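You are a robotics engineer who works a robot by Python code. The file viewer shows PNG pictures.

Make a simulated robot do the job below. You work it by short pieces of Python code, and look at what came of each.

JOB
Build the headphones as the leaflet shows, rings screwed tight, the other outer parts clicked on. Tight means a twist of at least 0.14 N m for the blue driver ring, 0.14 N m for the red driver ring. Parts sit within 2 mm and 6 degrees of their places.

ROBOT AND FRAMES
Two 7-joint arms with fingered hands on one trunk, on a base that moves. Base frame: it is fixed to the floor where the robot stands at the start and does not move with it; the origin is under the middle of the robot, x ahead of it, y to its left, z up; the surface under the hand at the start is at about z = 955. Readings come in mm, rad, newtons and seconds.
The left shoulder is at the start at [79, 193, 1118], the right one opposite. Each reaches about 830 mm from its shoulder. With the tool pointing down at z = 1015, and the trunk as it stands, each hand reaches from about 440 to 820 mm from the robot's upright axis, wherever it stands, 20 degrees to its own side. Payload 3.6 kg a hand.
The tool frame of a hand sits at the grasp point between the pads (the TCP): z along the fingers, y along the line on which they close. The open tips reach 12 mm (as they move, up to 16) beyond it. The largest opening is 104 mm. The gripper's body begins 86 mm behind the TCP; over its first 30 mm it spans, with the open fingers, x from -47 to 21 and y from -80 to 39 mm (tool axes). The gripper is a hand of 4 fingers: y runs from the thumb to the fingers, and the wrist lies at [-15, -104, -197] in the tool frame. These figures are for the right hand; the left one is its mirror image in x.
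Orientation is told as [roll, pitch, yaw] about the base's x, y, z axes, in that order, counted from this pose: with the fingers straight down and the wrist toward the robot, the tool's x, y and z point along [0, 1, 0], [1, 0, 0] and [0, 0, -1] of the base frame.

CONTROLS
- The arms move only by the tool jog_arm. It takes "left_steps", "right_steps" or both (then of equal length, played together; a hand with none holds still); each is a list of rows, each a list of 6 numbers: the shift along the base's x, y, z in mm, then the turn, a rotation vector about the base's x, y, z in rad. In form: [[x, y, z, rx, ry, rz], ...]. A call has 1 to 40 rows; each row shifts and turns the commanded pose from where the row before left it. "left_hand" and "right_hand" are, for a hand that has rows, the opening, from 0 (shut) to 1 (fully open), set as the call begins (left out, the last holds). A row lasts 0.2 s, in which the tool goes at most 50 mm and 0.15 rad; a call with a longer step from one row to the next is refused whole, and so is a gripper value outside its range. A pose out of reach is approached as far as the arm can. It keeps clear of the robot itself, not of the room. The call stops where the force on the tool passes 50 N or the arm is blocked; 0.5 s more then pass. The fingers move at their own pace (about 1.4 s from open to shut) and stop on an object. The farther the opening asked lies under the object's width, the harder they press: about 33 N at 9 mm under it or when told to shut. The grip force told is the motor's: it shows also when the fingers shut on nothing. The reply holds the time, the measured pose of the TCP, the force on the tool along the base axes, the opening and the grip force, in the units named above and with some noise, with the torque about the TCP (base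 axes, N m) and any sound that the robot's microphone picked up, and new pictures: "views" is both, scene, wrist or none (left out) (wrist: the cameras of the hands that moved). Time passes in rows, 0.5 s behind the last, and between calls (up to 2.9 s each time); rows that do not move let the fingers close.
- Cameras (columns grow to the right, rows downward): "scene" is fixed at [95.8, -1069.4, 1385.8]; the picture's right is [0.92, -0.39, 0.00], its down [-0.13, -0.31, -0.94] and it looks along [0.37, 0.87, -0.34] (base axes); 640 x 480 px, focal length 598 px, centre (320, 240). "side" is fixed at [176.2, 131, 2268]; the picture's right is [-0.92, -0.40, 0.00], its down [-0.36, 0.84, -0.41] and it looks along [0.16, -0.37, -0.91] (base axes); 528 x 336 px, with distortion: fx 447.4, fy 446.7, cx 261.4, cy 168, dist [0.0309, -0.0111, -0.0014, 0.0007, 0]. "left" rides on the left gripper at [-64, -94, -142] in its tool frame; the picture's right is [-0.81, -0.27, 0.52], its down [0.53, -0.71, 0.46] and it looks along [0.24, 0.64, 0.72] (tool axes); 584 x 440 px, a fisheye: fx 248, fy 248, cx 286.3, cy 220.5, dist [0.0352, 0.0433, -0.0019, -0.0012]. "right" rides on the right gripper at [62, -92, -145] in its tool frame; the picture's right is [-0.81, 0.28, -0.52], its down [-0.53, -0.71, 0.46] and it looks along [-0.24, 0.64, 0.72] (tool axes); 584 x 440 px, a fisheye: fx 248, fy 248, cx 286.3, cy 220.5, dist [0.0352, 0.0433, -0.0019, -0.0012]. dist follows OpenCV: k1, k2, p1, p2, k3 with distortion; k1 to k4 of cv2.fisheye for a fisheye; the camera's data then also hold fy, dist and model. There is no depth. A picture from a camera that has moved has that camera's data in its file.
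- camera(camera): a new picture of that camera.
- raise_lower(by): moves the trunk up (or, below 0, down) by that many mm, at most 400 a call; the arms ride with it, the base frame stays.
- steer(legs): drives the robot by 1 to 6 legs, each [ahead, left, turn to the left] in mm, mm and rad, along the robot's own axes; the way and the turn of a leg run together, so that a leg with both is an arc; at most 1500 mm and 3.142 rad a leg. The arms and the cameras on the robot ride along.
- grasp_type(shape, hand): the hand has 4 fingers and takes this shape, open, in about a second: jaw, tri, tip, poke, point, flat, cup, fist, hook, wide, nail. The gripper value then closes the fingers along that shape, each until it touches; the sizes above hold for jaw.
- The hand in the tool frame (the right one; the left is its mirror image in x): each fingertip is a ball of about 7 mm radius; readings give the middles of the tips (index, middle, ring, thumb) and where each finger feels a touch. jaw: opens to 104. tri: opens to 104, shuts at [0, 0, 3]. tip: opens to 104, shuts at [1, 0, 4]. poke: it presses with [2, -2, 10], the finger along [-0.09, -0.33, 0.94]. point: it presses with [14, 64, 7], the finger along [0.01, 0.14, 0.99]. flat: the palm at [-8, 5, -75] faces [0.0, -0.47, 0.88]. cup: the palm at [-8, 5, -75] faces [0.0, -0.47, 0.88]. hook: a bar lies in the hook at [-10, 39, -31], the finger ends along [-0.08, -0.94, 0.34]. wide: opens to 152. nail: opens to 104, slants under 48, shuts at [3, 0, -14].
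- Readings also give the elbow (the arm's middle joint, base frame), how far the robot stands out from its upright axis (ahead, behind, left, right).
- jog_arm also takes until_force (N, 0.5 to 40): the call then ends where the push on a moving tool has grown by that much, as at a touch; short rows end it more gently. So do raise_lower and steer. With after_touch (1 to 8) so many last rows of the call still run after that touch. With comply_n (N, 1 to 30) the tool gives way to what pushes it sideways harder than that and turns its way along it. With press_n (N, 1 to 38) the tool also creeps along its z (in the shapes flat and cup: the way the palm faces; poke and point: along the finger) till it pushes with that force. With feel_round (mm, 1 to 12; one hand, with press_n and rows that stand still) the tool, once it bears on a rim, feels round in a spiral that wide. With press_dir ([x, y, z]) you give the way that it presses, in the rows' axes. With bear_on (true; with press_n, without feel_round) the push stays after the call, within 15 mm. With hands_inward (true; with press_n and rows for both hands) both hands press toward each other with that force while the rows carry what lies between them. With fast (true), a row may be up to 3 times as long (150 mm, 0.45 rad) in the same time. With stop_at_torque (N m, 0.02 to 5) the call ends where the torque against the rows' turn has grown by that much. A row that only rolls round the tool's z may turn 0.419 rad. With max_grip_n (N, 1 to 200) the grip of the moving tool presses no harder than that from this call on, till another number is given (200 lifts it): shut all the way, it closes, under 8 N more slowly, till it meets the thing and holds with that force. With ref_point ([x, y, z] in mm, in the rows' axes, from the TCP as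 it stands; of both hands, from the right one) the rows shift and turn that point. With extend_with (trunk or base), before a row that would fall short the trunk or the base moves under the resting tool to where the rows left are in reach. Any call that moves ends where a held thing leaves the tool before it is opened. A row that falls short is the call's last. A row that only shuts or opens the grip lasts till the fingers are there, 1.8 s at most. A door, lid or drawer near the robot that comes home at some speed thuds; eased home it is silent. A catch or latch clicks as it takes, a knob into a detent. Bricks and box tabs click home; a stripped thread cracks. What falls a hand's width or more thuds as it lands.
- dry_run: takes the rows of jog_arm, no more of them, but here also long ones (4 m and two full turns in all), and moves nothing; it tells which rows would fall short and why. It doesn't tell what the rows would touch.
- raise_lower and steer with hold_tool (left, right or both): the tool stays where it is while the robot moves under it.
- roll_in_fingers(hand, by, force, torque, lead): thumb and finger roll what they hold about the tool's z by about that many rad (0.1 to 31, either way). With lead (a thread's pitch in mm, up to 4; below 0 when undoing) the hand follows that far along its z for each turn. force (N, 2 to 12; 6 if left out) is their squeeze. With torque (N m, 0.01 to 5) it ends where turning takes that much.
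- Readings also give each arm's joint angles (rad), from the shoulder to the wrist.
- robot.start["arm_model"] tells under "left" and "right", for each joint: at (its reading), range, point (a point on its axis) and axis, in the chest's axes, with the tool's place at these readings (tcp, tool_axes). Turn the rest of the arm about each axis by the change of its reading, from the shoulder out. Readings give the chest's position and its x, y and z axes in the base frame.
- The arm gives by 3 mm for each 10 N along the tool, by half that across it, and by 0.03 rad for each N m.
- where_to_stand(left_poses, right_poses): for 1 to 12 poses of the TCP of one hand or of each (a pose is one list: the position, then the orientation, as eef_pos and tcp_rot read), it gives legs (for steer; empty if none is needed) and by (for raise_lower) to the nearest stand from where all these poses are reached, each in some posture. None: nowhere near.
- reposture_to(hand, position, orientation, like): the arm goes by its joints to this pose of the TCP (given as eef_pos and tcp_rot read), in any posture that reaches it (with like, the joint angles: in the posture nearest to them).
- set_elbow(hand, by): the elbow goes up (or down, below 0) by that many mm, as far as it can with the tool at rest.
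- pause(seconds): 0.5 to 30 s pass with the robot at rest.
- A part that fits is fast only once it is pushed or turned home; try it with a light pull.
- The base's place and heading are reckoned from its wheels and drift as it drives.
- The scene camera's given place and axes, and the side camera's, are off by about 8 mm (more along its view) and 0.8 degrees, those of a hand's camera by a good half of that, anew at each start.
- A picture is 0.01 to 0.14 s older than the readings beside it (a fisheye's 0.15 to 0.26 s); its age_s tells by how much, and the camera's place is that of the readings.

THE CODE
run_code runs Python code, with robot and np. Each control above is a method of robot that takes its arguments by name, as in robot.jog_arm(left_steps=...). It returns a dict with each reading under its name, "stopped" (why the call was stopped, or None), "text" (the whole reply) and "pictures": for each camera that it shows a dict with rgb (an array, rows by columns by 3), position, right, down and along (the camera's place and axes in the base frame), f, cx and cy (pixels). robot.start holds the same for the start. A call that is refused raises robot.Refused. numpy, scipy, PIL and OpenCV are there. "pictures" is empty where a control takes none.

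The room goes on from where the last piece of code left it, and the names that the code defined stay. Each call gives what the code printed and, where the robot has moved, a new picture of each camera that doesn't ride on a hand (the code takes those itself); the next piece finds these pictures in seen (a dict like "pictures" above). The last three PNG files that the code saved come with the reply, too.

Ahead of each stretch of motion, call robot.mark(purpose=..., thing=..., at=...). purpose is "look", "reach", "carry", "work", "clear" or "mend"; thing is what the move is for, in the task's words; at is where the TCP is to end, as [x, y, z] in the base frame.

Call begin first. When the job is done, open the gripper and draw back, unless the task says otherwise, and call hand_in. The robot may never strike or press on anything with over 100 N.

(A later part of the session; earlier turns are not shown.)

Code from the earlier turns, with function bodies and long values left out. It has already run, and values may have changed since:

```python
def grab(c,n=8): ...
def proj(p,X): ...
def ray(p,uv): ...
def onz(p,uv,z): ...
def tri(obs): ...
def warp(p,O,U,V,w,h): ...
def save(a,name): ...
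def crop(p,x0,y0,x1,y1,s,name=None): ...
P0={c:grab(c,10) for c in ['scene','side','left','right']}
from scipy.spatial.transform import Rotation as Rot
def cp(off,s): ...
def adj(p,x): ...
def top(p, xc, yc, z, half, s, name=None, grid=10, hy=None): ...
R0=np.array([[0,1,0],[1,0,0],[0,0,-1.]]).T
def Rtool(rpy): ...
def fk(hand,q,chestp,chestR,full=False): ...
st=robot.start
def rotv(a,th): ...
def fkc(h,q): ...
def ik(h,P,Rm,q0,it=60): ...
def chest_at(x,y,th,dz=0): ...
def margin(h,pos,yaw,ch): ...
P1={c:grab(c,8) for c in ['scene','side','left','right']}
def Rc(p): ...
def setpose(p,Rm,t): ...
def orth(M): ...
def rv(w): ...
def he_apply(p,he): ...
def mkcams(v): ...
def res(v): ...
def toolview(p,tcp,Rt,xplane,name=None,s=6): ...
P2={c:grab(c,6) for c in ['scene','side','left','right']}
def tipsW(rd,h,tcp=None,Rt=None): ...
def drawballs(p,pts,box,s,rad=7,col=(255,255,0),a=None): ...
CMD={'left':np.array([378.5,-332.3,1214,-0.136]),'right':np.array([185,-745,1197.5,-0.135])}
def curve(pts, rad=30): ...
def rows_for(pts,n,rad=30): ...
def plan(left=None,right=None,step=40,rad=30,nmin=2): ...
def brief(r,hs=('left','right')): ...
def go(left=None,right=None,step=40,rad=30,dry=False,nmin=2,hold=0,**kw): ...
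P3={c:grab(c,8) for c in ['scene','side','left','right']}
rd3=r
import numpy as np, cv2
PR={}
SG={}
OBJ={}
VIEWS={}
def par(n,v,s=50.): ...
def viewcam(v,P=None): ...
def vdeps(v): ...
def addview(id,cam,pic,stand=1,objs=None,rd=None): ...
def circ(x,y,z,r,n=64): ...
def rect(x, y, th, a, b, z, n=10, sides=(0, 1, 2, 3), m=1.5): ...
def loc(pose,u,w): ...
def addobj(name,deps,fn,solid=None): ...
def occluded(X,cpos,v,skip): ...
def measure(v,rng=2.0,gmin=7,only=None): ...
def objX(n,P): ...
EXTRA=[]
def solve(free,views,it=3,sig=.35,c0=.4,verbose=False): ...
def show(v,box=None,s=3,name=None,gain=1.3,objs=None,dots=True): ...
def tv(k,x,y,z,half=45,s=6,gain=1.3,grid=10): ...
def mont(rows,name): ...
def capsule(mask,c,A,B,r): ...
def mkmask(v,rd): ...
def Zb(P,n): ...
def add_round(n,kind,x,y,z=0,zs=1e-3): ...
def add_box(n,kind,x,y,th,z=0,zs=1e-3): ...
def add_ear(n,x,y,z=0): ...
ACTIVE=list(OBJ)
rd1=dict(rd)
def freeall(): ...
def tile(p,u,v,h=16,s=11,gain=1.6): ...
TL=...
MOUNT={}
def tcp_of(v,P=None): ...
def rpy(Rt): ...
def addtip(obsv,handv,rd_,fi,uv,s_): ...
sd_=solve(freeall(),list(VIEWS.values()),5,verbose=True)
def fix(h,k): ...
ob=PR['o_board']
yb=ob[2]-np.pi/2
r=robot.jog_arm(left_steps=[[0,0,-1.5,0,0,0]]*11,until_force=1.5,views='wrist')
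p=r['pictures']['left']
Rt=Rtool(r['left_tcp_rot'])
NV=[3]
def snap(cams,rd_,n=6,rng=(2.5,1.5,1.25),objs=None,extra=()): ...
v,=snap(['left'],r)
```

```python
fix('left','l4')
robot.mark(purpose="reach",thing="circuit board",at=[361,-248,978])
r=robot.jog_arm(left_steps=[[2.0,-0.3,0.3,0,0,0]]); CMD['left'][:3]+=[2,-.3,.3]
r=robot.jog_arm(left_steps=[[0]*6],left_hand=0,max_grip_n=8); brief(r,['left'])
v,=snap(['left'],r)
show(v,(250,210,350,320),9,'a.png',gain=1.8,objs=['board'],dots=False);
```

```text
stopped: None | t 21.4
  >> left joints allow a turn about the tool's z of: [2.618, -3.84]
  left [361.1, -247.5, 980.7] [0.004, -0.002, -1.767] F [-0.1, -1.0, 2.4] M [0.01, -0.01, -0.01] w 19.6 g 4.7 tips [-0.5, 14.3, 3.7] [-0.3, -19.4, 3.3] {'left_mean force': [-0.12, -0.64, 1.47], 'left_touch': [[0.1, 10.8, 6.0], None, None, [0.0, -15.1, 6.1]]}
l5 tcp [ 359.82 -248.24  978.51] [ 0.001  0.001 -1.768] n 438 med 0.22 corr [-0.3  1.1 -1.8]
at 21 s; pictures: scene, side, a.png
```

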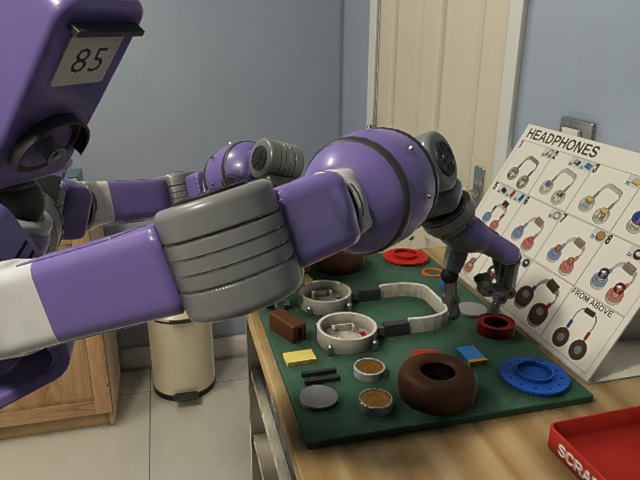

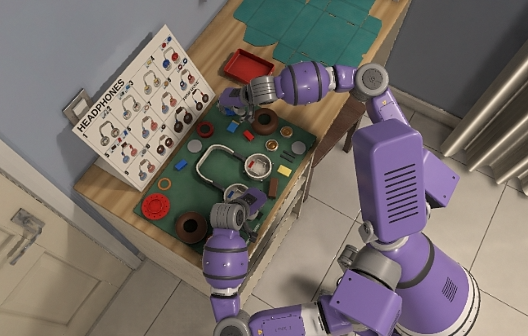

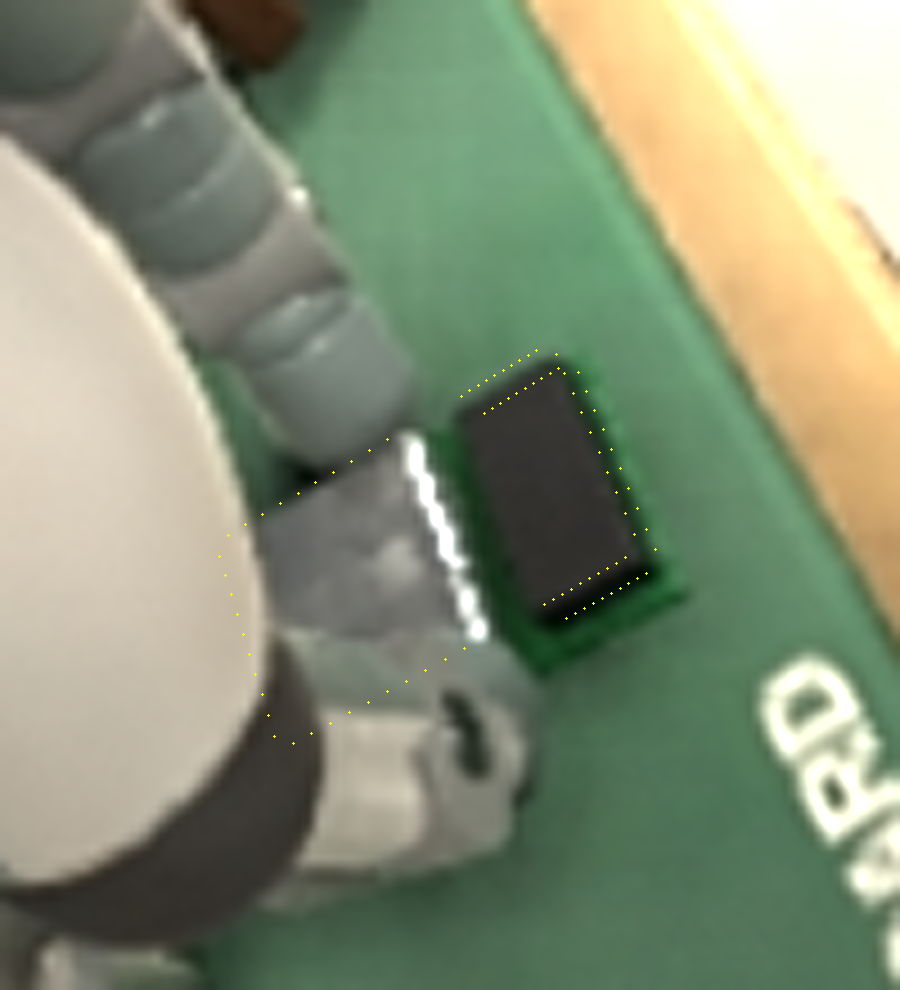

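```python
fix('left','l5')
robot.mark(purpose="carry",thing="circuit board",at=[416,-387.5,1010])
c=CMD['left']
r=go(left=[[c[0],c[1],c[2]+12,c[3]]],step=8)
ACTIVE.remove('board')
v,=snap(['left'],r)
show(v,(250,210,350,320),7,'a.png',gain=1.8,objs=[],dots=False);
```

```text
stopped: None | t 22.3
  >> left joints allow a turn about the tool's z of: [2.618, -3.84]
  left [362.5, -248.4, 991.8] [0.004, -0.002, -1.767] F [-0.5, 0.1, 0.6] M [-0.02, -0.03, -0.04] w 15.9 g 7.6 tips [-0.7, 11.1, 3.0] [-0.2, -17.5, 3.0] {'left_touch': [[-0.5, 6.8, 4.9], None, None, [5.6, -18.2, 11.5]]}
l6 tcp [ 360.64 -248.5   989.35] [ 0.003 -0.    -1.769] n 460 med 0.16 corr [-0.5  0.3 -2.2]
at 22 s; pictures: scene, side, a.png
```

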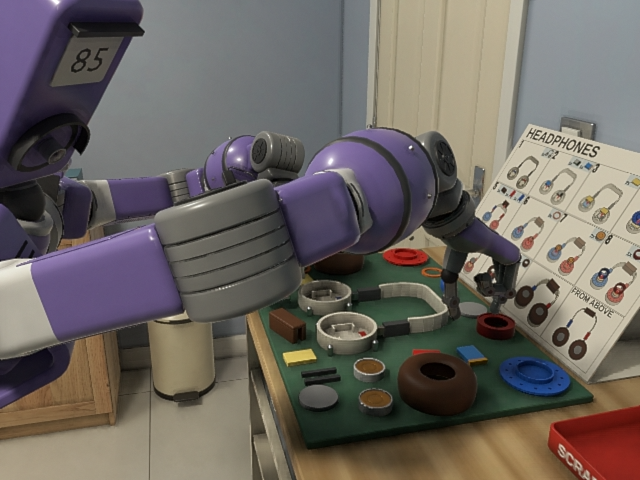

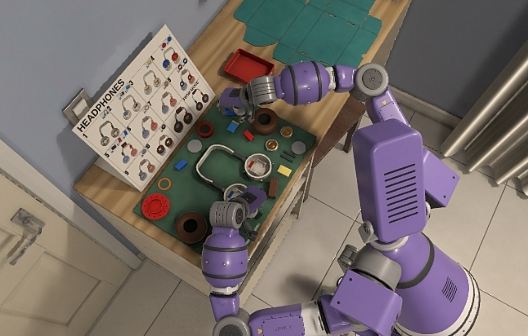

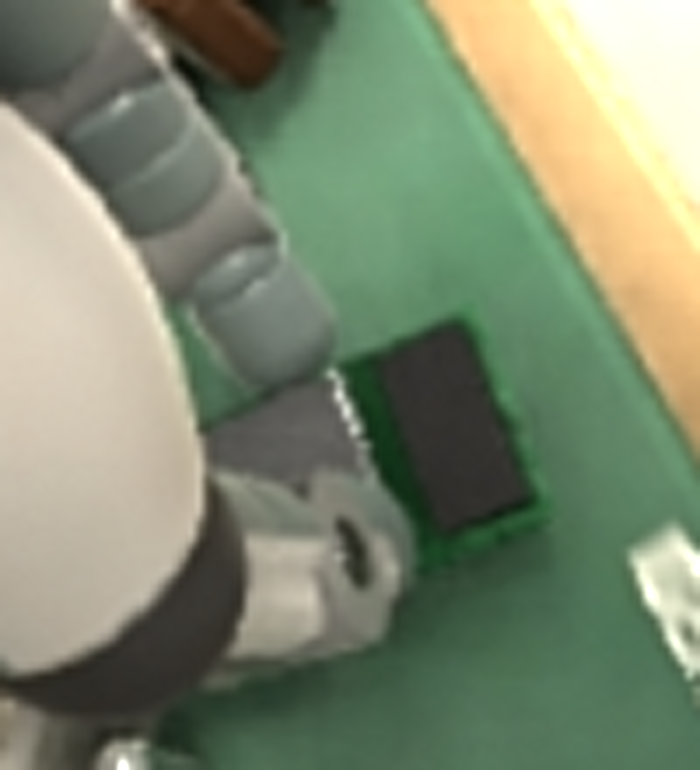

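```python
fix('left','l6')
robot.mark(purpose="mend",thing="circuit board",at=[360.6,-248.5,981])
r=robot.jog_arm(left_steps=[[0,0,-1.5,0,0,0]]*6,until_force=1.5); brief(r,['left'])
r=robot.jog_arm(left_steps=[[0]*6,[0,0,8,0,0,0],[0,0,12,0,0,0],[0,0,12,0,0,0],[0,0,6,0,0,0]],left_hand=0.38); brief(r,['left'])
r=robot.grasp_type(shape='nail',hand='left'); brief(r,['left']); print(r['left_fingertips'])
v,=snap(['left'],r)
show(v,(200,170,400,380),5,'a.png',gain=1.6,objs=['board'],dots=False);
```

```text
stopped: stopped in row 6 (left hand): the force on the tool changed by as much as was asked; the commanded pose now lies on the row's line, as far along as the tool got | t 24.1
  >> left joints allow a turn about the tool's z of: [2.618, -3.84]
  >> stopped in row 6 (left hand): the force on the tool changed by as much as was asked; the commanded pose now lies on the row's line, as far along as the tool got
  left [361.4, -248.1, 984.0] [0.004, -0.002, -1.767] F [0.3, 0.9, -0.9] M [-0.01, -0.02, -0.02] w 12.5 g 8.2 tips [-1.0, 10.8, 3.8] [-0.2, -17.5, 3.0] {'left_touch': [[0.2, 5.4, 5.3], None, None, [4.7, -17.7, 11.6]]}
stopped: None | t 26.6
  >> left joints allow a turn about the tool's z of: [2.443, -3.665]
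  left [362.0, -246.9, 1022.9] [0.004, -0.002, -1.767] F [0.5, -0.6, 1.0] M [0.01, -0.02, 0.0] w 41.1 g 0.1 tips [0.5, 26.7, 4.0] [-0.3, -28.2, 2.8] {}
stopped: None | t 27.5
  left [361.9, -247.0, 1022.8] [0.004, -0.002, -1.767] F [0.3, 0.0, 1.1] M [0.02, 0.02, -0.03] w 96.7 g 0.0 tips [0.2, 57.1, 2.5] [0.3, -58.7, 1.6] {}
[[0.2, 57.1, 2.5], [8.3, -4.1, -48.6], [24.9, -6.2, -55.1], [0.3, -58.7, 1.6]]
l7 tcp [ 359.48 -247.58 1020.3 ] [ 0.003  0.    -1.768] n 504 med 0.17 corr [ 0.1 -0.3 -1.8]
at 28 s; pictures: scene, side, a.png
```

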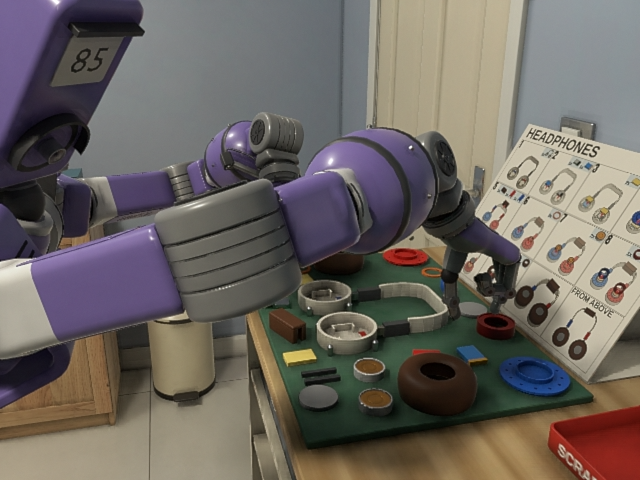

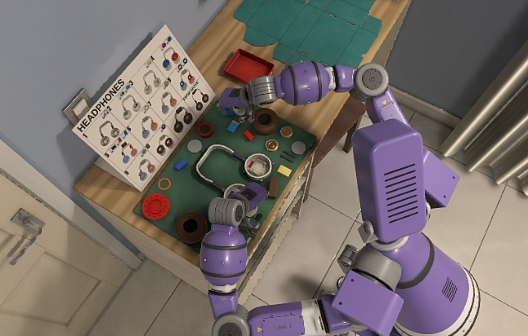

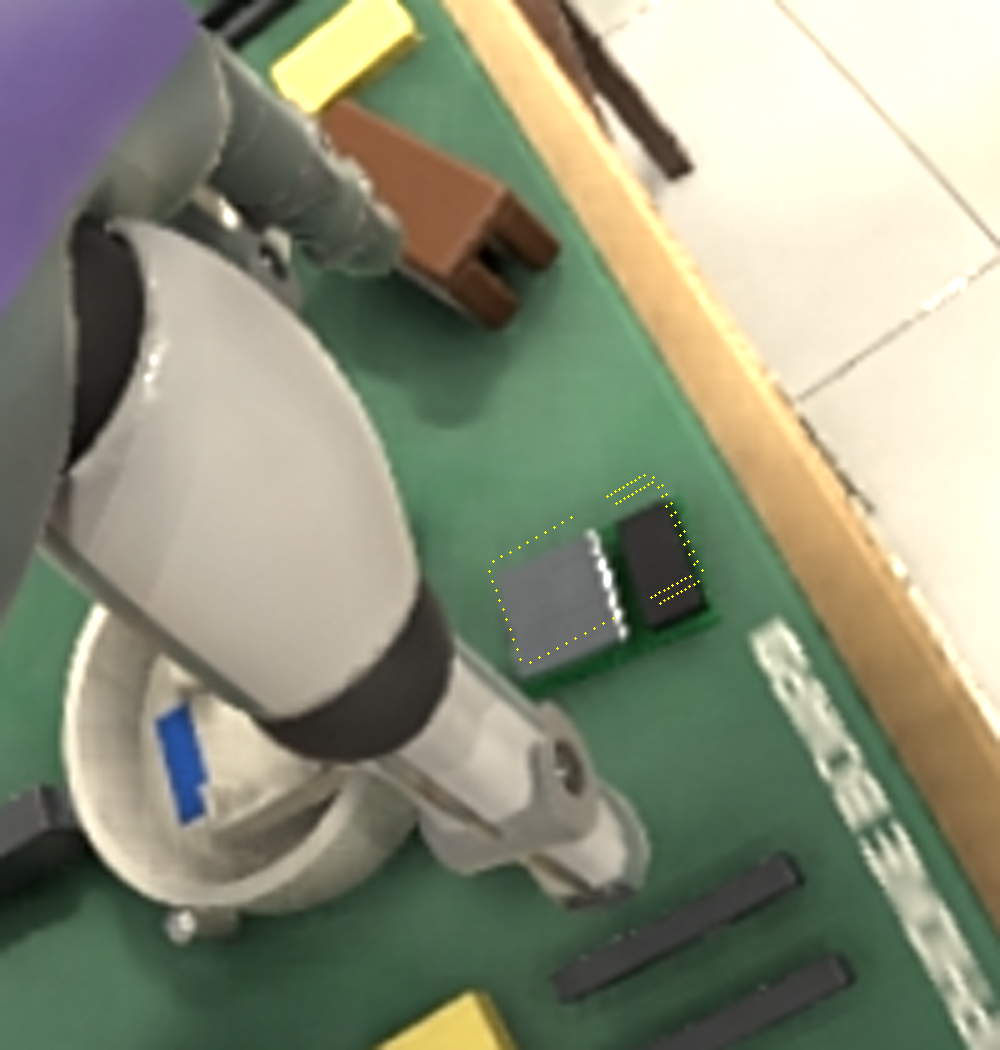

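```python
def newobj(n,kind,*a,views=(),**k):
    (add_round if kind in('disc','drv','gas','ring','baf') else add_box)(n,kind,*a,**k)
    for v in views:
        if n not in v['objs']: v['objs'].append(n)
def fitobj(n,views,rng=(3,2,1.5,1.25),z=False,pose=False):
    for g in rng:
        for v in views: measure(v,g,only=[n])
        s_=solve(['o_'+n]+(['z_'+n] if z else [])+(['n_'+v['id'] for v in views if v['cam'] in('left','right')] if pose else []),views,3,c0=.4 if g<2 else .9)
    rr=np.concatenate([e['r'] for v in views for e in v['E'] if e['obj']==n])
    print(n,PR['o_'+n],'z',PR['z_'+n],'sd',s_['o_'+n],'n',len(rr),'med',np.median(abs(rr)).round(2))
VIEWS['l5']['objs'].remove('board'); measure(VIEWS['l5'],1.25)
EXTRA.append((['S_board'],lambda P:np.array([(P['S_board'][0]+P['S_board'][1]+P['S_board'][4]-P['S_board'][5])/.05])))
newobj('board2','board',358.5,-243.5,-.27,views=[v]); ACTIVE.append('board2'); fitobj('board2',[v])
EXTRA.append((vdeps(VIEWS['l4'])+['zm'],lambda P:np.array([(tcp_of(VIEWS['l4'],P)[0][2]-12-P['zm'][0]+.5)/.5])))
def glob(views=None,it=1,rng=1.25):
    views=views or list(VIEWS.values())
    for i in range(it):
        for v in views: measure(v,rng)
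        s_=solve(freeall(),list(VIEWS.values()),3,verbose=True)
    for n in ['he_left','he_right','zm','frame','S_cup']: print(n,PR[n],s_[n].round(2))
glob(); print({k:PR[k][:3].round(1).tolist() for k in PR if k.startswith('n_')}); print(PR['o_board2'],PR['S_board'])
fix('left','l7'); ob=PR['o_board2']; yb=ob[2]-np.pi/2
robot.mark(purpose="reach",thing="circuit board",at=[ob[0],ob[1],975])
r=go(left=[[ob[0],ob[1],990,yb]],step=12,left_hand=0.35,hold=2); print(r['left_fingertips'])
v,=snap(['left'],r)
show(v,(220,190,360,330),7,'a.png',gain=1.6,objs=['board2'],dots=False);
```

```text
board2 [ 360.429 -243.054   -0.305] z [0.] sd [0.173 0.26  0.019] n 38 med 0.09
n 16251 median |r| 0.132
he_left [-8.718 -3.779 -8.877  0.001  0.009  0.001] [0.53 0.53 0.57 0.   0.   0.  ]
he_right [ 1.171 -5.499  1.991  0.    -0.002 -0.007] [0.61 0.51 0.67 0.   0.   0.  ]
zm [967.186] [0.55]
frame [ 423.947 -327.956   -0.133] [0.47 0.47 0.  ]
S_cup [60.172 42.357 37.796 22.938] [0.09 0.06 0.06 0.08]
{'n_l0': [-0.6, 0.0, 0.3], 'n_r0': [0.8, -0.0, 0.4], 'n_l1': [1.5, 0.0, 0.1], 'n_r1': [0.5, 0.9, 0.6], 'n_l3': [0.1, 0.2, 1.3], 'n_r3': [-2.1, -1.1, -0.3], 'n_l4': [0.2, -0.6, 0.2], 'n_l5': [-0.1, 0.9, -0.8], 'n_l6': [-0.4, 0.1, -1.1], 'n_l7': [0.2, -0.5, -0.8]}
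[ 360.34  -243.324   -0.304] [  7.985  10.513  11.039   5.505 -12.973   5.526   5.315   0.977]
stopped: None | t 29.5
  >> left joints allow a turn about the tool's z of: [2.443, -3.84]
  left [362.6, -243.8, 990.7] [0.002, -0.005, -1.873] F [0.4, -0.1, -0.1] M [-0.02, 0.01, 0.02] w 35.0 g 0.1 tips [-1.3, 24.7, -14.2] [-1.6, -25.1, -14.8] {'left_mean force': [-0.29, 0.0, 0.48]}
[[-1.3, 24.7, -14.2], [9.1, -4.4, -47.0], [24.9, -6.2, -55.1], [-1.6, -25.1, -14.8]]
l8 tcp [ 360.35 -244.12  990.11] [ 0.002 -0.003 -1.875] n 414 med 0.12 corr [ 1.2 -1.  -0.1]
at 30 s; pictures: scene, side, a.png
```

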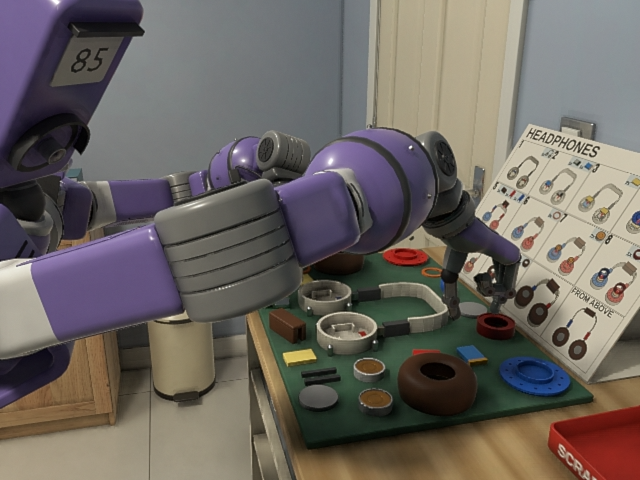

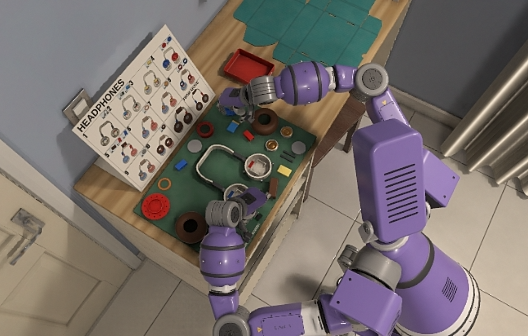

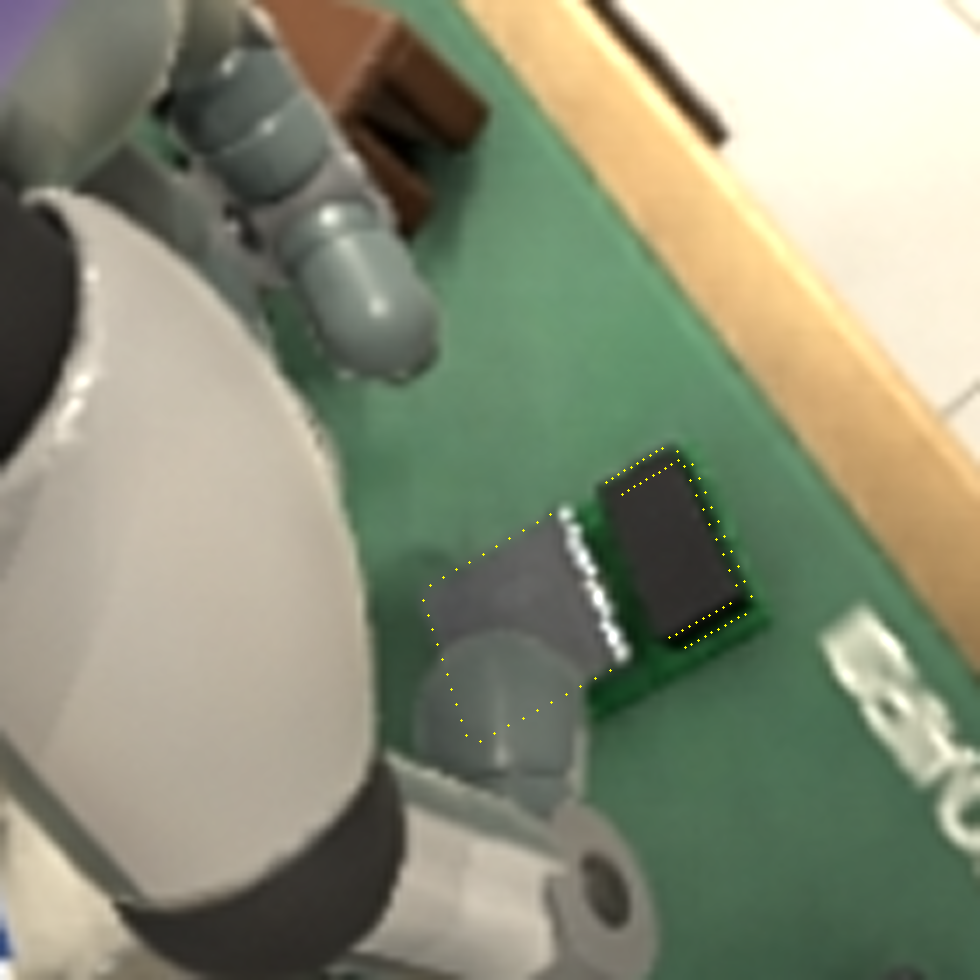

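```python
rd8=r
def intool(v,uv,x=None,z=None):
    c=viewcam(v); t_,Rt=tcp_of(v); o=Rt.T@(c['position']-t_); d=Rt.T@ray(c,np.array(uv,float))
    k=(x-o[0])/d[0] if x is not None else (z-o[2])/d[2]; return (o+k*d).round(1)
v8=VIEWS['l8']
print('thumb',intool(v8,(291,291.7),x=-1.6),intool(v8,(291,291.7),z=-14.8),'index',intool(v8,(273.1,235),x=-1.3),intool(v8,(273.1,235),z=-14.2))
print('IP',[intool(v8,(306.3,316.7),x=x) for x in(-6,-8,-10)],'DIP',[intool(v8,(265,217),x=x) for x in (-1,-3)])
print('l5 index',intool(VIEWS['l5'],(287.0,253.4),x=-.5),intool(VIEWS['l5'],(287.0,253.4),z=4.5))
print(PR['d_idx'],PR['d_th'])
bx=(235,190,345,335)
c=viewcam(v8); t_,Rt=tcp_of(v8); a=drawballs(c,t_+np.array(rd8['left_fingertips'])[[0,3]]@Rt.T,bx,7)
v5=VIEWS['l5']; c=viewcam(v5); t_,Rt=tcp_of(v5); b=drawballs(c,t_+np.array([[-0.5,14.3,3.7],[-0.3,-19.4,3.3]])@Rt.T,bx,7); b=drawballs(c,t_+np.array([[0.1,10.8,6.0],[0.0,-15.1,6.1]])@Rt.T,bx,7,rad=.6,col=(255,0,0),a=b)
save(np.hstack([a,b]),'a.png')
```

```text
thumb [ -1.6 -27.1 -17.1] [ -0.6 -26.  -14.8] index [ -1.3  24.1 -14.5] [ -1.2  24.4 -14.2]
IP [array([ -6. , -47.3, -17.4]), array([ -8. , -49. , -22.4]), array([-10. , -50.7, -27.4])] DIP [array([ -1. ,  41.9, -18.1]), array([ -3. ,  37.3, -22.7])]
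l5 index [-0.5 14.2  2.5] [ 0.3 15.6  4.5]
[ 0.027 -0.219  0.041] [-0.64  -0.299  0.775]
at 30 s; pictures: a.png
```

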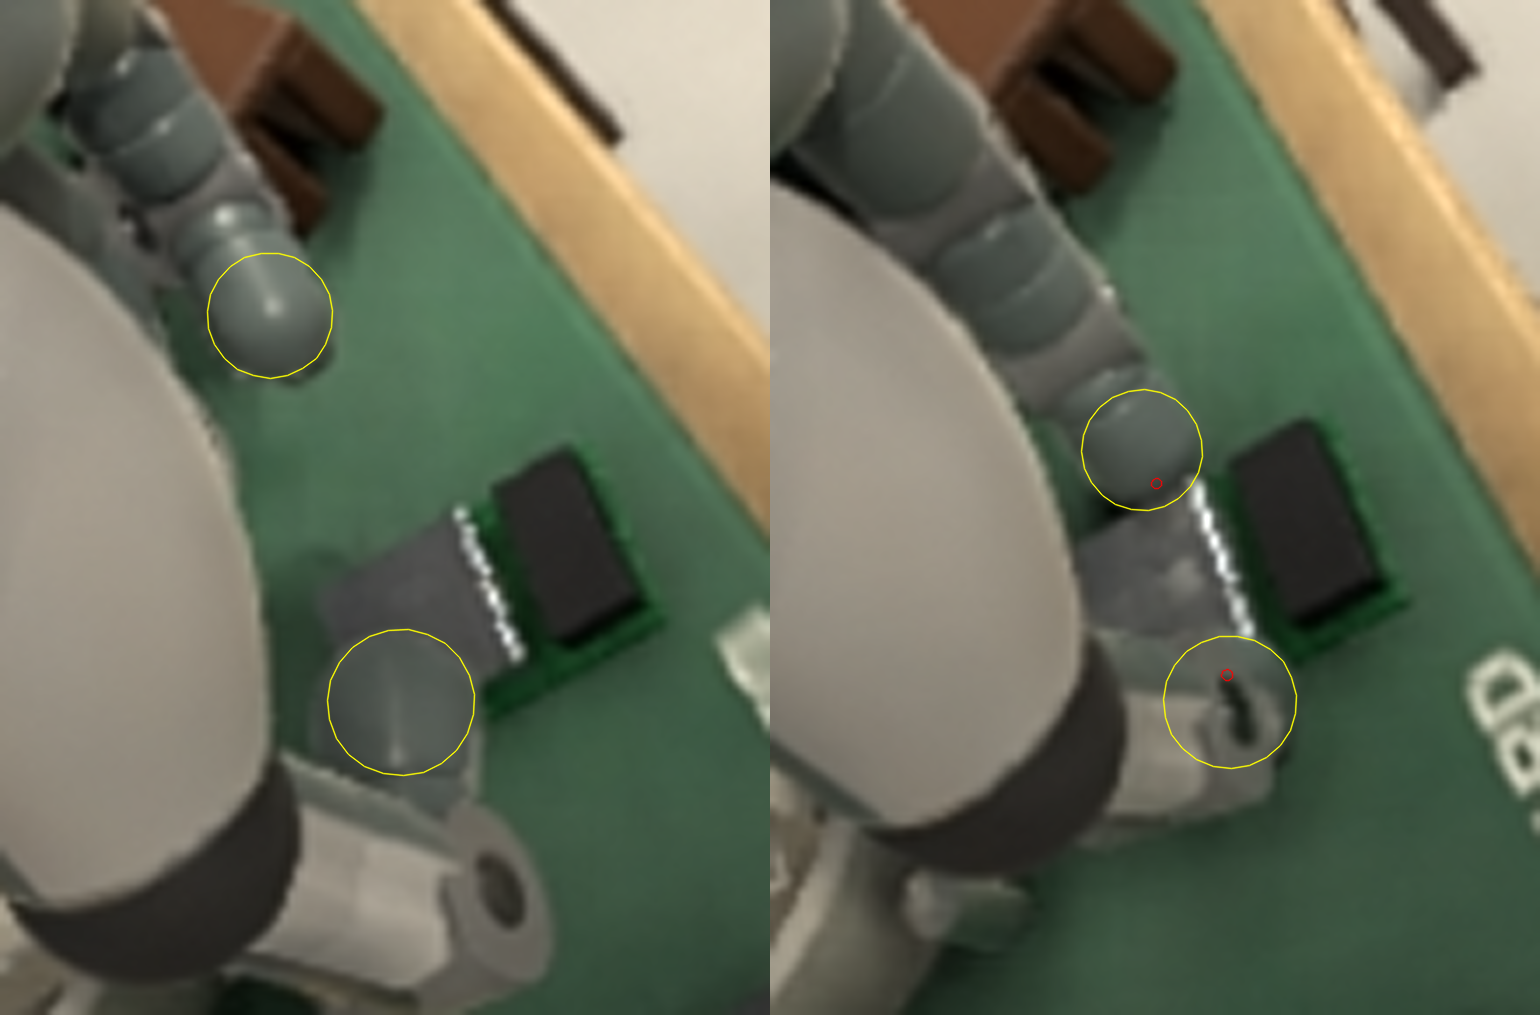

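```python
addtip('l8','l8',rd8,0,(273.1,235.0),.5)
fix('left','l8'); ob=PR['o_board2']; yb=ob[2]-np.pi/2; x,y=loc(ob,-2,0)
robot.mark(purpose="reach",thing="circuit board",at=[x,y,961])
r=go(left=[[x,y,965.5,yb]],step=12)
r=robot.jog_arm(left_steps=[[0]*6]*6,press_n=3); brief(r,['left'])
v,=snap(['left'],r)
show(v,(220,190,360,330),6,'a.png',gain=1.6,objs=['board2'],dots=False);
```

```text
stopped: None | t 30.5
  >> left joints allow a turn about the tool's z of: [2.618, -3.84]
  left [360.9, -240.9, 965.8] [0.002, -0.005, -1.873] F [-0.4, 0.1, -0.5] M [0.01, -0.01, -0.04] w 36.3 g 0.0 tips [-1.5, 24.9, -14.5] [-1.6, -25.1, -14.8] {}
stopped: None | t 31.9
  >> left joints allow a turn about the tool's z of: [2.618, -3.84]
  left [360.7, -243.4, 960.3] [0.004, -0.005, -1.873] F [0.0, -0.1, 2.3] M [-0.02, 0.05, -0.05] w 36.3 g 0.1 tips [-1.5, 24.9, -14.5] [-1.6, -25.1, -14.8] {'left_mean force': [0.16, 0.04, 0.09], 'left_touch': [[-4.8, 20.8, -7.4], None, None, None]}
l9 tcp [ 358.55 -241.97  959.74] [ 0.002 -0.004 -1.875] n 373 med 0.15 corr [-0.6  0.  -0.1]
at 32 s; pictures: scene, side, a.png
```

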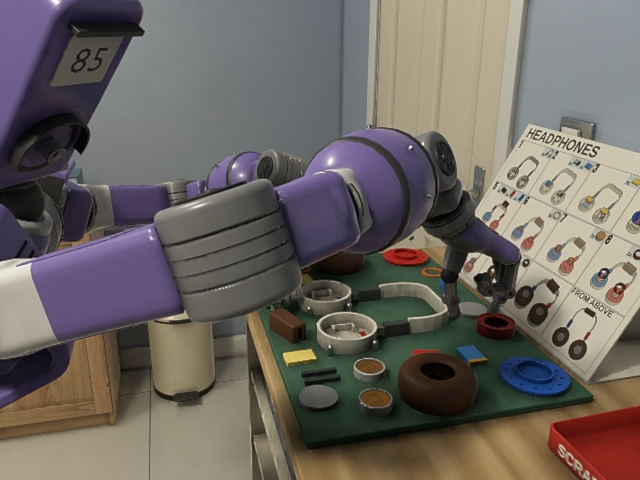

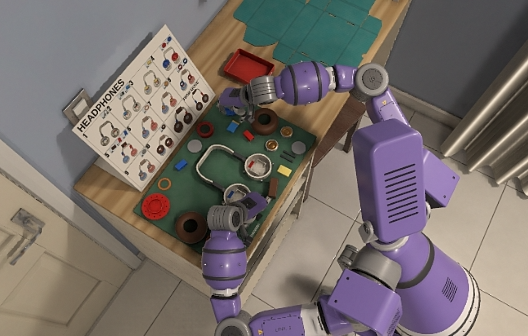

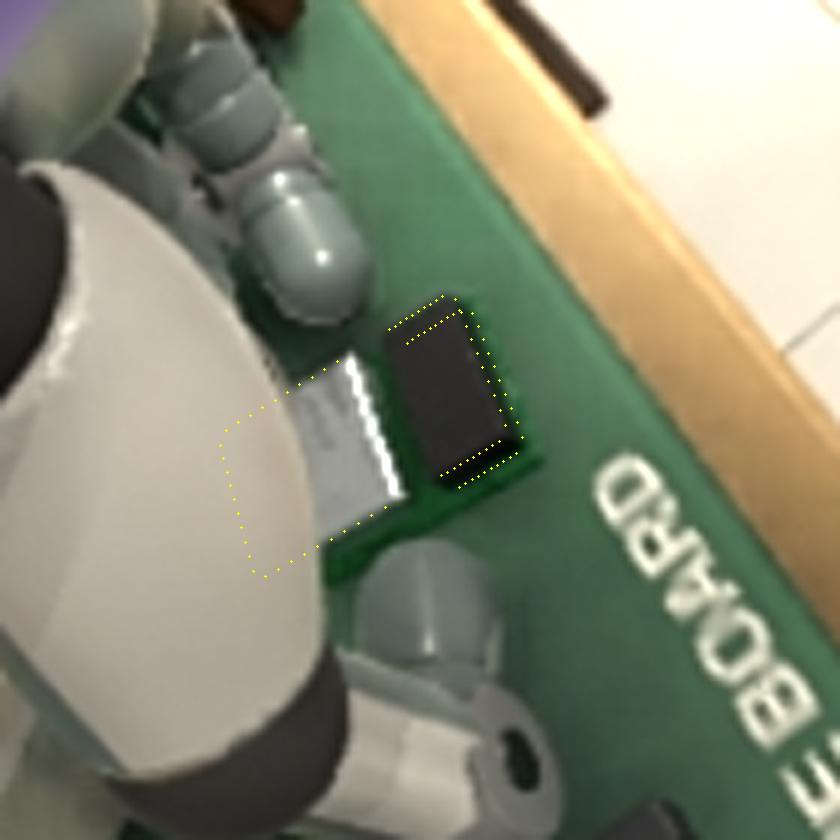

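```python
robot.mark(purpose="reach",thing="circuit board",at=[358.5,-242,960])
r=robot.jog_arm(left_steps=[[0]*6]*4,left_hand=0,max_grip_n=5,press_n=3); brief(r,['left'])
robot.mark(purpose="carry",thing="circuit board",at=[416,-387.5,1000])
r=robot.jog_arm(left_steps=[[0,0,6,0,0,0],[0,0,8,0,0,0]]); brief(r,['left'])
ACTIVE.remove('board2')
v,=snap(['left'],r)
show(v,(220,190,360,330),6,'a.png',gain=1.6,objs=[],dots=False);
```

```text
stopped: None | t 33.2
  >> left joints allow a turn about the tool's z of: [2.618, -3.84]
  left [360.7, -243.2, 960.4] [0.002, -0.005, -1.873] F [-0.5, -1.0, 3.0] M [-0.02, -0.01, 0.0] w 23.0 g 4.9 tips [-2.8, 17.6, -13.7] [-1.5, -19.9, -14.6] {'left_mean force': [-0.08, -1.54, 2.89], 'left_touch': [[-4.0, 12.8, -10.2], None, None, [-1.8, -12.7, -13.1]]}
stopped: None | t 34.0
  >> left joints allow a turn about the tool's z of: [2.618, -3.84]
  left [361.0, -239.9, 972.6] [0.004, -0.005, -1.873] F [0.2, 0.3, 0.7] M [-0.03, 0.0, -0.01] w 21.6 g 4.6 tips [-3.4, 17.6, -13.8] [-2.4, -20.1, -15.0] {'left_touch': [[-2.8, 13.1, -12.4], None, None, [-2.3, -13.1, -12.3]]}
l10 tcp [ 359.47 -243.24  973.15] [ 0.002  0.002 -1.875] n 161 med 0.45 corr [-0.3 -0.4 -0.3]
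at 34 s; pictures: scene, side, a.png
```

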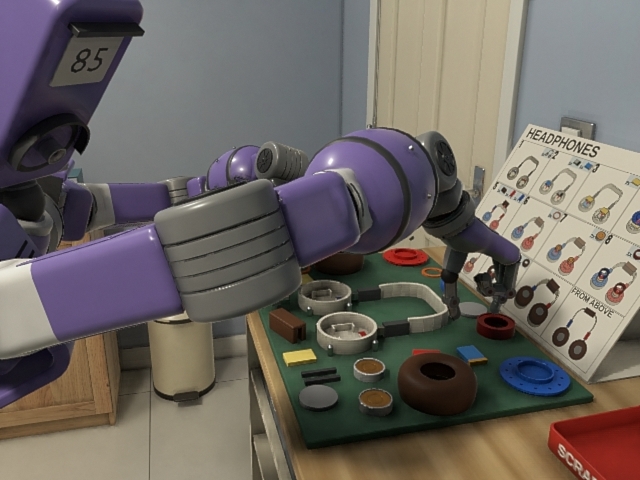

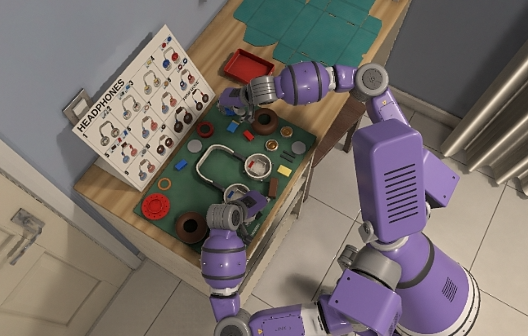

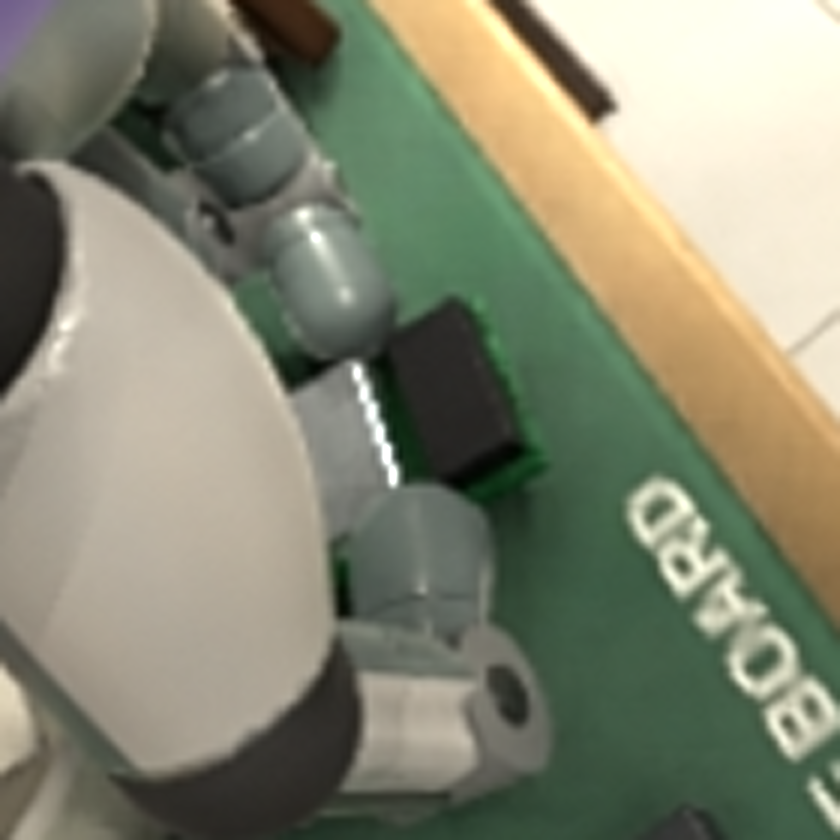

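```python
def localize(v,quiet=False):
    k='n_'+v['id']; best=None; h=v['cam']
    PR[k]=np.zeros(6); t0,_=tcp_of(v); starts=[np.zeros(3)]
    d=CMD[h][:3]-t0
    if np.linalg.norm(d)<7: starts.append(d)
    for trial in range(2):
        for s0 in starts:
            PR[k]=np.r_[s0,0,0,0]
            for g in (3,2,1.25):
                measure(v,g); solve([k],[v],2,c0=.4 if g<2 else .9)
            sc=sum((e['w']**2*np.exp(-(e['r']/.35)**2)).sum() for e in v['E'])
            if best is None or sc>best[0]: best=(sc,PR[k].copy(),np.median(np.abs(np.concatenate([e['r'] for e in v['E']]))))
        if best[2]<.23: break
        starts=[np.array(x,float) for x in [(2.5,0,0),(-2.5,0,0),(0,2.5,0),(0,-2.5,0),(0,0,2),(0,0,-2)]]
    PR[k]=best[1]; measure(v,1.25); s_=solve([k],[v],2); t_,Rt=tcp_of(v); rr=np.concatenate([e['r'] for e in v['E']])
    if not quiet: print(v['id'],'tcp',t_.round(2),rpy(Rt).round(4),'n',len(rr),'med',np.median(abs(rr)).round(2),'corr',PR[k][:3].round(1),'sd',s_[k][:3].round(2))
def snap(cams,rd_,n=6,objs=None):
    NV[0]+=1; out=[]
    for c in cams:
        v=addview({'left':'l','right':'r','scene':'s','side':'d'}[c]+str(NV[0]),c,grab(c,n),rd=rd_,objs=objs); mkmask(v,rd_); out.append(v)
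        if c in('left','right'): localize(v)
    return out
CMD['left']=np.array([358.6,-242,973.7,-1.875]); localize(VIEWS['l10'])
def toolpts(v,Xt):
    t_,Rt=tcp_of(v); return proj(viewcam(v),t_+np.asarray(Xt,float)@Rt.T)
# board corners (own frame: u to shield, w left, h up) from the two last pictures
def boxc(u0,u1,b,h): return np.array([[u0,-b,h],[u1,-b,h],[u1,b,h],[u0,b,h],[u0,-b,h]])
def draw_poly(v,polys,box,s,gain=1.8):
    a=np.ascontiguousarray(np.clip(crop(v['pic'],*box,s)*gain,0,255).astype(np.uint8))
    for Xw in polys:
        Xd=np.concatenate([np.linspace(Xw[i],Xw[i+1],12) for i in range(len(Xw)-1)])
        for q in ((proj(viewcam(v),Xd)-box[:2]+.5)*s-.5).round().astype(int): cv2.circle(a,tuple(q.tolist()),1,(255,255,0),-1)
    return a
BP=[boxc(-18.5,-7.5,11,5.3),boxc(-2.5,18.5,11,5.5),boxc(-20,20,13,1.2)]
def inhand(v,polys,u0,tilt,dy=0,yaw=0,pin=(-2.55,0,-12.35),H=5):
    t_,Rt=tcp_of(v); out=[]
    for Pn in polys:
        q=(Pn-[u0,0,H])@rv([0,tilt,0]).T@rv([0,0,yaw]).T   # tilt>0: shield end down
        out.append(t_+(np.array(pin)+np.stack([q[:,0],-q[:,1]+dy,-q[:,2]],1))@Rt.T)
    return out
vv=VIEWS['l10']; bx=(255,225,325,295)
save(np.hstack([draw_poly(vv,inhand(vv,BP,-4.3,t),bx,7) for t in (0,.2,.4)]),'a.png')
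```

```text
l10 tcp [ 358.61 -241.79  969.77] [ 0.002 -0.003 -1.873] n 360 med 0.13 corr [-1.1  1.  -3.6] sd [0.1  0.07 0.15]
at 34 s; pictures: a.png
```

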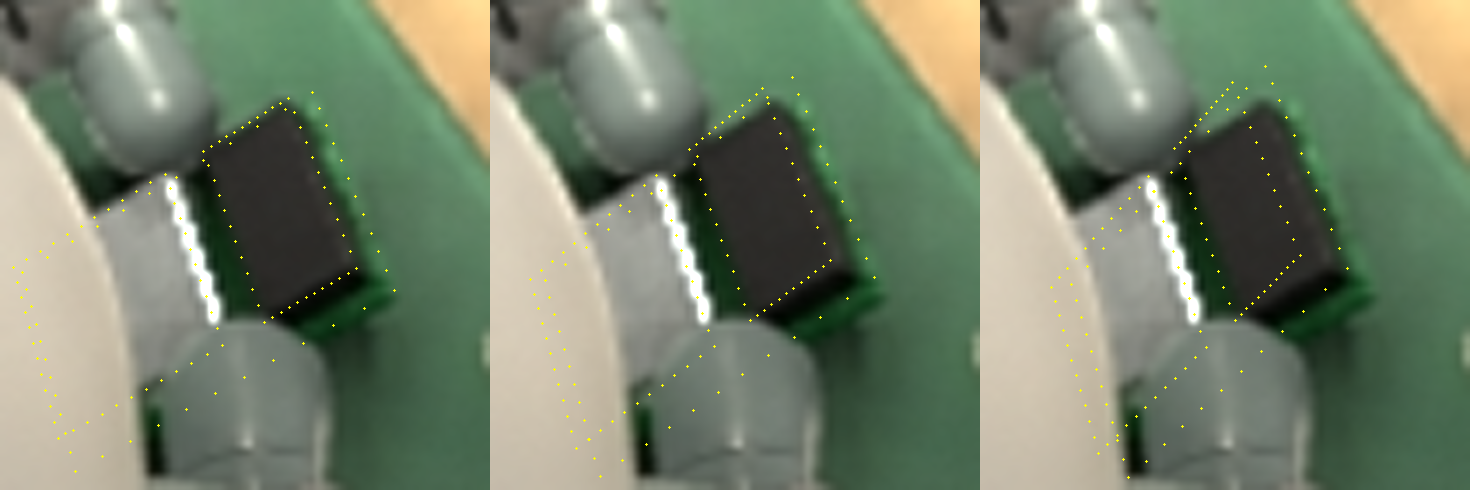

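```python
for k in ['l3','r3','l6','l10']: SG['n_'+k][:3]=3
def cupc(n): return np.array(loc(PR['frame'],0,(1 if n=='B' else -1)*PR['S_cup'][0]))
CMD['left']=np.array([358.6,-241.8,973.5,-1.874]); TH=PR['frame'][2]
cR=cupc('R'); Rt=Rtool([0,0,TH]); tgt=cR-(Rt@[1.75,0,0])[:2]
w=[[358.6,-244,1005,-1.82],[*tgt,1005,TH],[*tgt,990,TH]]
rows,_=plan(left=w,step=36); print(robot.dry_run(**rows)['text'])
robot.mark(purpose="carry",thing="circuit board",at=[*tgt,976])
r=go(left=w,step=36,rad=20,hold=2)
vl,vr,vs=snap(['left','right','scene'],r)
save(np.hstack([draw_poly(vl,inhand(vl,BP,-4.3,0),(220,190,380,350),4.5,1.3),draw_poly(vr,inhand(vl,BP,-4.3,0),(0,280,160,440),4.5,1.3)]),'a.png')
```

```text
every row is in reach
left fingertips at the last pose, as now bent (base frame): [[435.0, -394.0, 1003.0], [415.0, -380.0, 1045.0], [415.0, -363.0, 1052.0], [398.0, -389.0, 1004.0]]
stopped: None | t 38.9
  >> left joints allow a turn about the tool's z of: [2.793, -1.047]
  left [415.8, -387.7, 988.5] [0.003, 0.0, -0.133] F [0.6, -0.7, 0.3] M [0.01, 0.02, -0.01] w 21.4 g 4.9 tips [-3.4, 17.6, -13.8] [-2.4, -20.1, -15.0] {'left_mean force': [-0.09, -0.33, 0.1], 'left_touch': [[-2.1, 13.4, -12.0], None, None, [-1.2, -12.4, -12.3]]}
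l11 tcp [ 416.3  -389.11  989.05] [ 0.001 -0.001 -0.135] n 1138 med 0.2 corr [ 0.5 -0.5  0.5] sd [0.03 0.03 0.04]
r11 tcp [ 552.52 -492.63 1039.15] [-0.001 -0.005 -0.081] n 746 med 0.13 corr [ 0.7 -0.3 -1.6] sd [0.08 0.05 0.08]
at 39 s; pictures: scene, side, a.png
```

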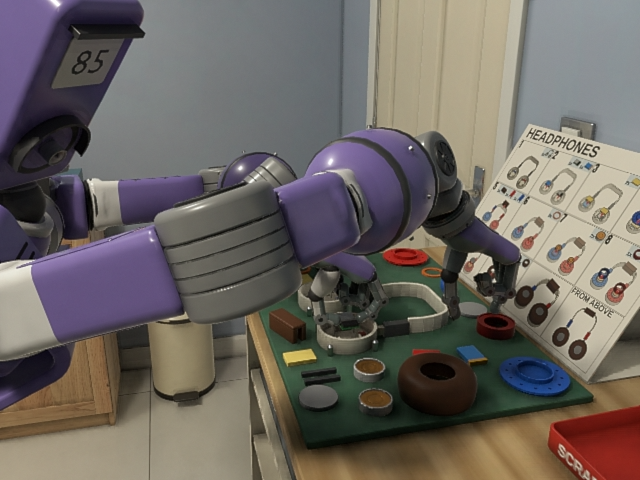

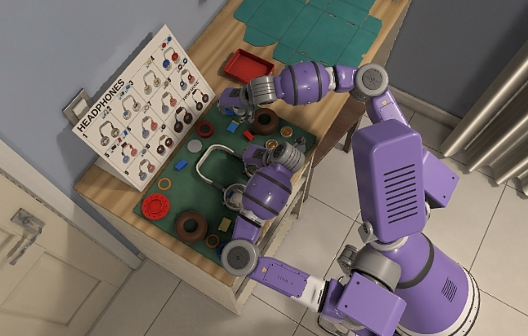

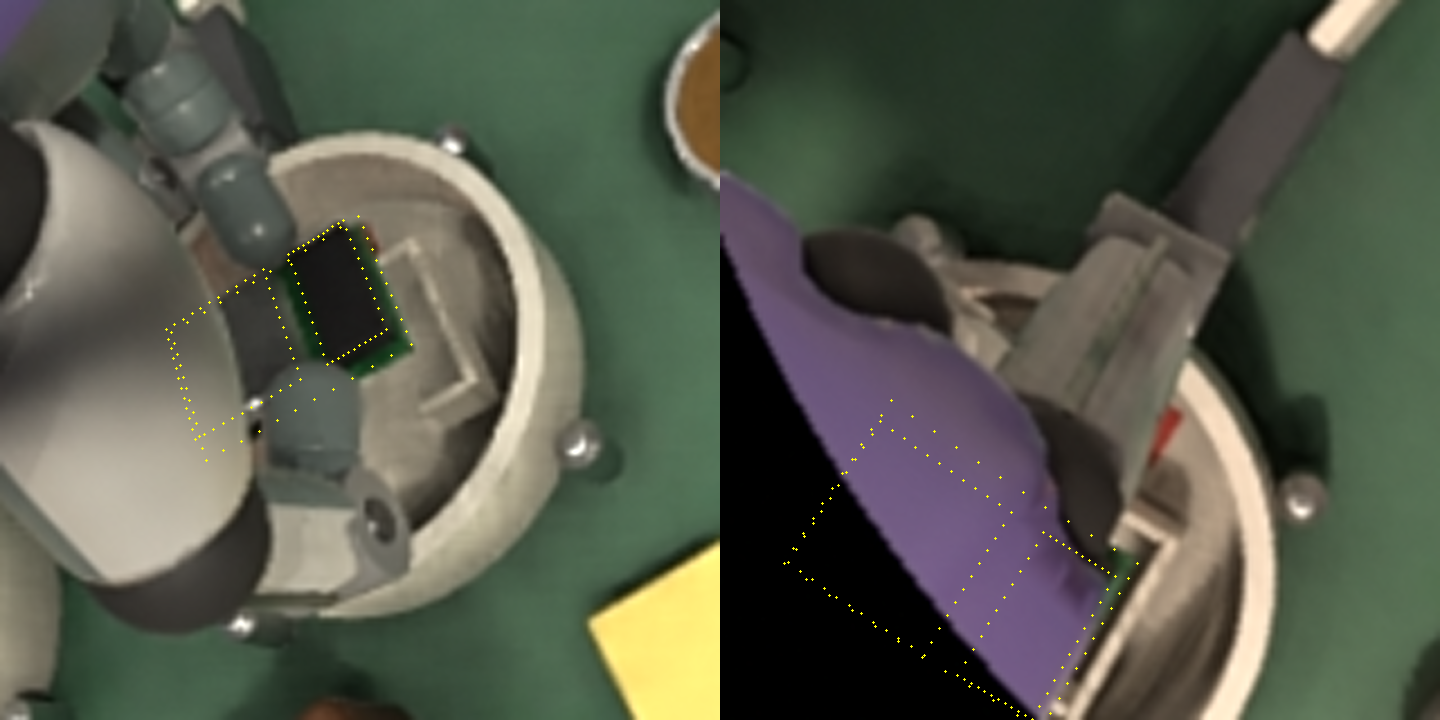

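```python
def cradfn(P,k):
    s=P['S_crad']; c=(*loc(P['frame'],0,k*P['S_cup'][0]),P['frame'][2]); z=P['zm'][0]+s[3]; out=[]
    for m in(-1,1):
        out.append(rect(*loc(c,0,m*s[1]),c[2],s[0]-1,s[2],z,n=12,sides=(1,3))+('all',))
        for j in(-1,1): out.append(rect(*loc(c,j*s[0],m*(s[1]-5.5)),c[2],s[2],4.5,z,n=5,sides=(0,2),m=1)+('all',))
    return out
for n,k in(('B',1),('R',-1)): addobj('crad'+n,['frame','S_cup','S_crad','zm'],lambda P,k=k:cradfn(P,k))
PR['S_crad'][3]=13
for k in ['r3','l11','r11','l1','l0','r0']: VIEWS[k]['objs']+=[n for n in(['cradR'] if k in('r3','l11','r11') else ['cradB','cradR']) if n not in VIEWS[k]['objs']]
cv_=[VIEWS[k] for k in ['r3','l11','r11','l1','l0','r0']]
for g in (1.5,1,1):
    for v in cv_: measure(v,g,only=[n for n in v['objs'] if n.startswith('crad')])
    solve(['S_crad'],cv_,3)
print('cradle',PR['S_crad'])
glob([VIEWS[k] for k in ['l8','l9','l10','l11','r11','s11']])
localize(vl); t_,Rt=tcp_of(vl); cen=t_+Rt@[1.75,0,-7.2]
newobj('board3','board',cen[0],cen[1],rpy(Rt)[2]+np.pi/2,z=cen[2]-PR['zm'][0],views=[vl]); OBJ['board3']['held']=True
OBJ['board3']['fn']=lambda P:[rect(*loc(P['o_board3'],P['S_board'][4],0),P['o_board3'][2],P['S_board'][5],P['S_board'][2],Zb(P,'board3')+P['S_board'][6],sides=(1,2,3))+('far',),rect(*loc(P['o_board3'],P['S_board'][4],0),P['o_board3'][2],P['S_board'][5],P['S_board'][2],Zb(P,'board3')+P['S_board'][7],sides=(1,2,3))+('near',)]
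print(cen); fitobj('board3',[vl],rng=(1.5,1.25)); print(cupc('R'),PR['frame'][2]+np.pi/2)
a=show(vl,(250,215,350,315),7,objs=['board3','cradR'],dots=False); b=np.clip(crop(vs['pic'],295,262,395,362,7)*1.5,0,255)
save(np.hstack([a,b]),'a.png')
```

```text
cradle [14.91  21.945  1.171 13.642]
n 20725 median |r| 0.136
he_left [-8.453 -3.999 -8.677  0.001  0.009  0.001] [0.45 0.48 0.53 0.   0.   0.  ]
he_right [ 0.859 -5.565  2.773  0.001 -0.002 -0.007] [0.56 0.47 0.65 0.   0.   0.  ]
zm [967.288] [0.54]
frame [ 423.405 -327.921   -0.133] [0.4  0.39 0.  ]
S_cup [60.119 42.272 37.83  23.019] [0.08 0.06 0.05 0.07]
l11 tcp [ 415.64 -388.75  989.18] [ 0.001 -0.001 -0.134] n 1202 med 0.15 corr [-0.1 -0.2  0.6] sd [0.02 0.03 0.03]
[ 415.867 -387.026  996.382]
board3 [ 415.649 -387.854    1.456] z [29.094] sd [0.634 0.542 0.048] n 21 med 0.07
[ 415.409 -387.506] 1.4374042093530668
at 39 s; pictures: a.png
```

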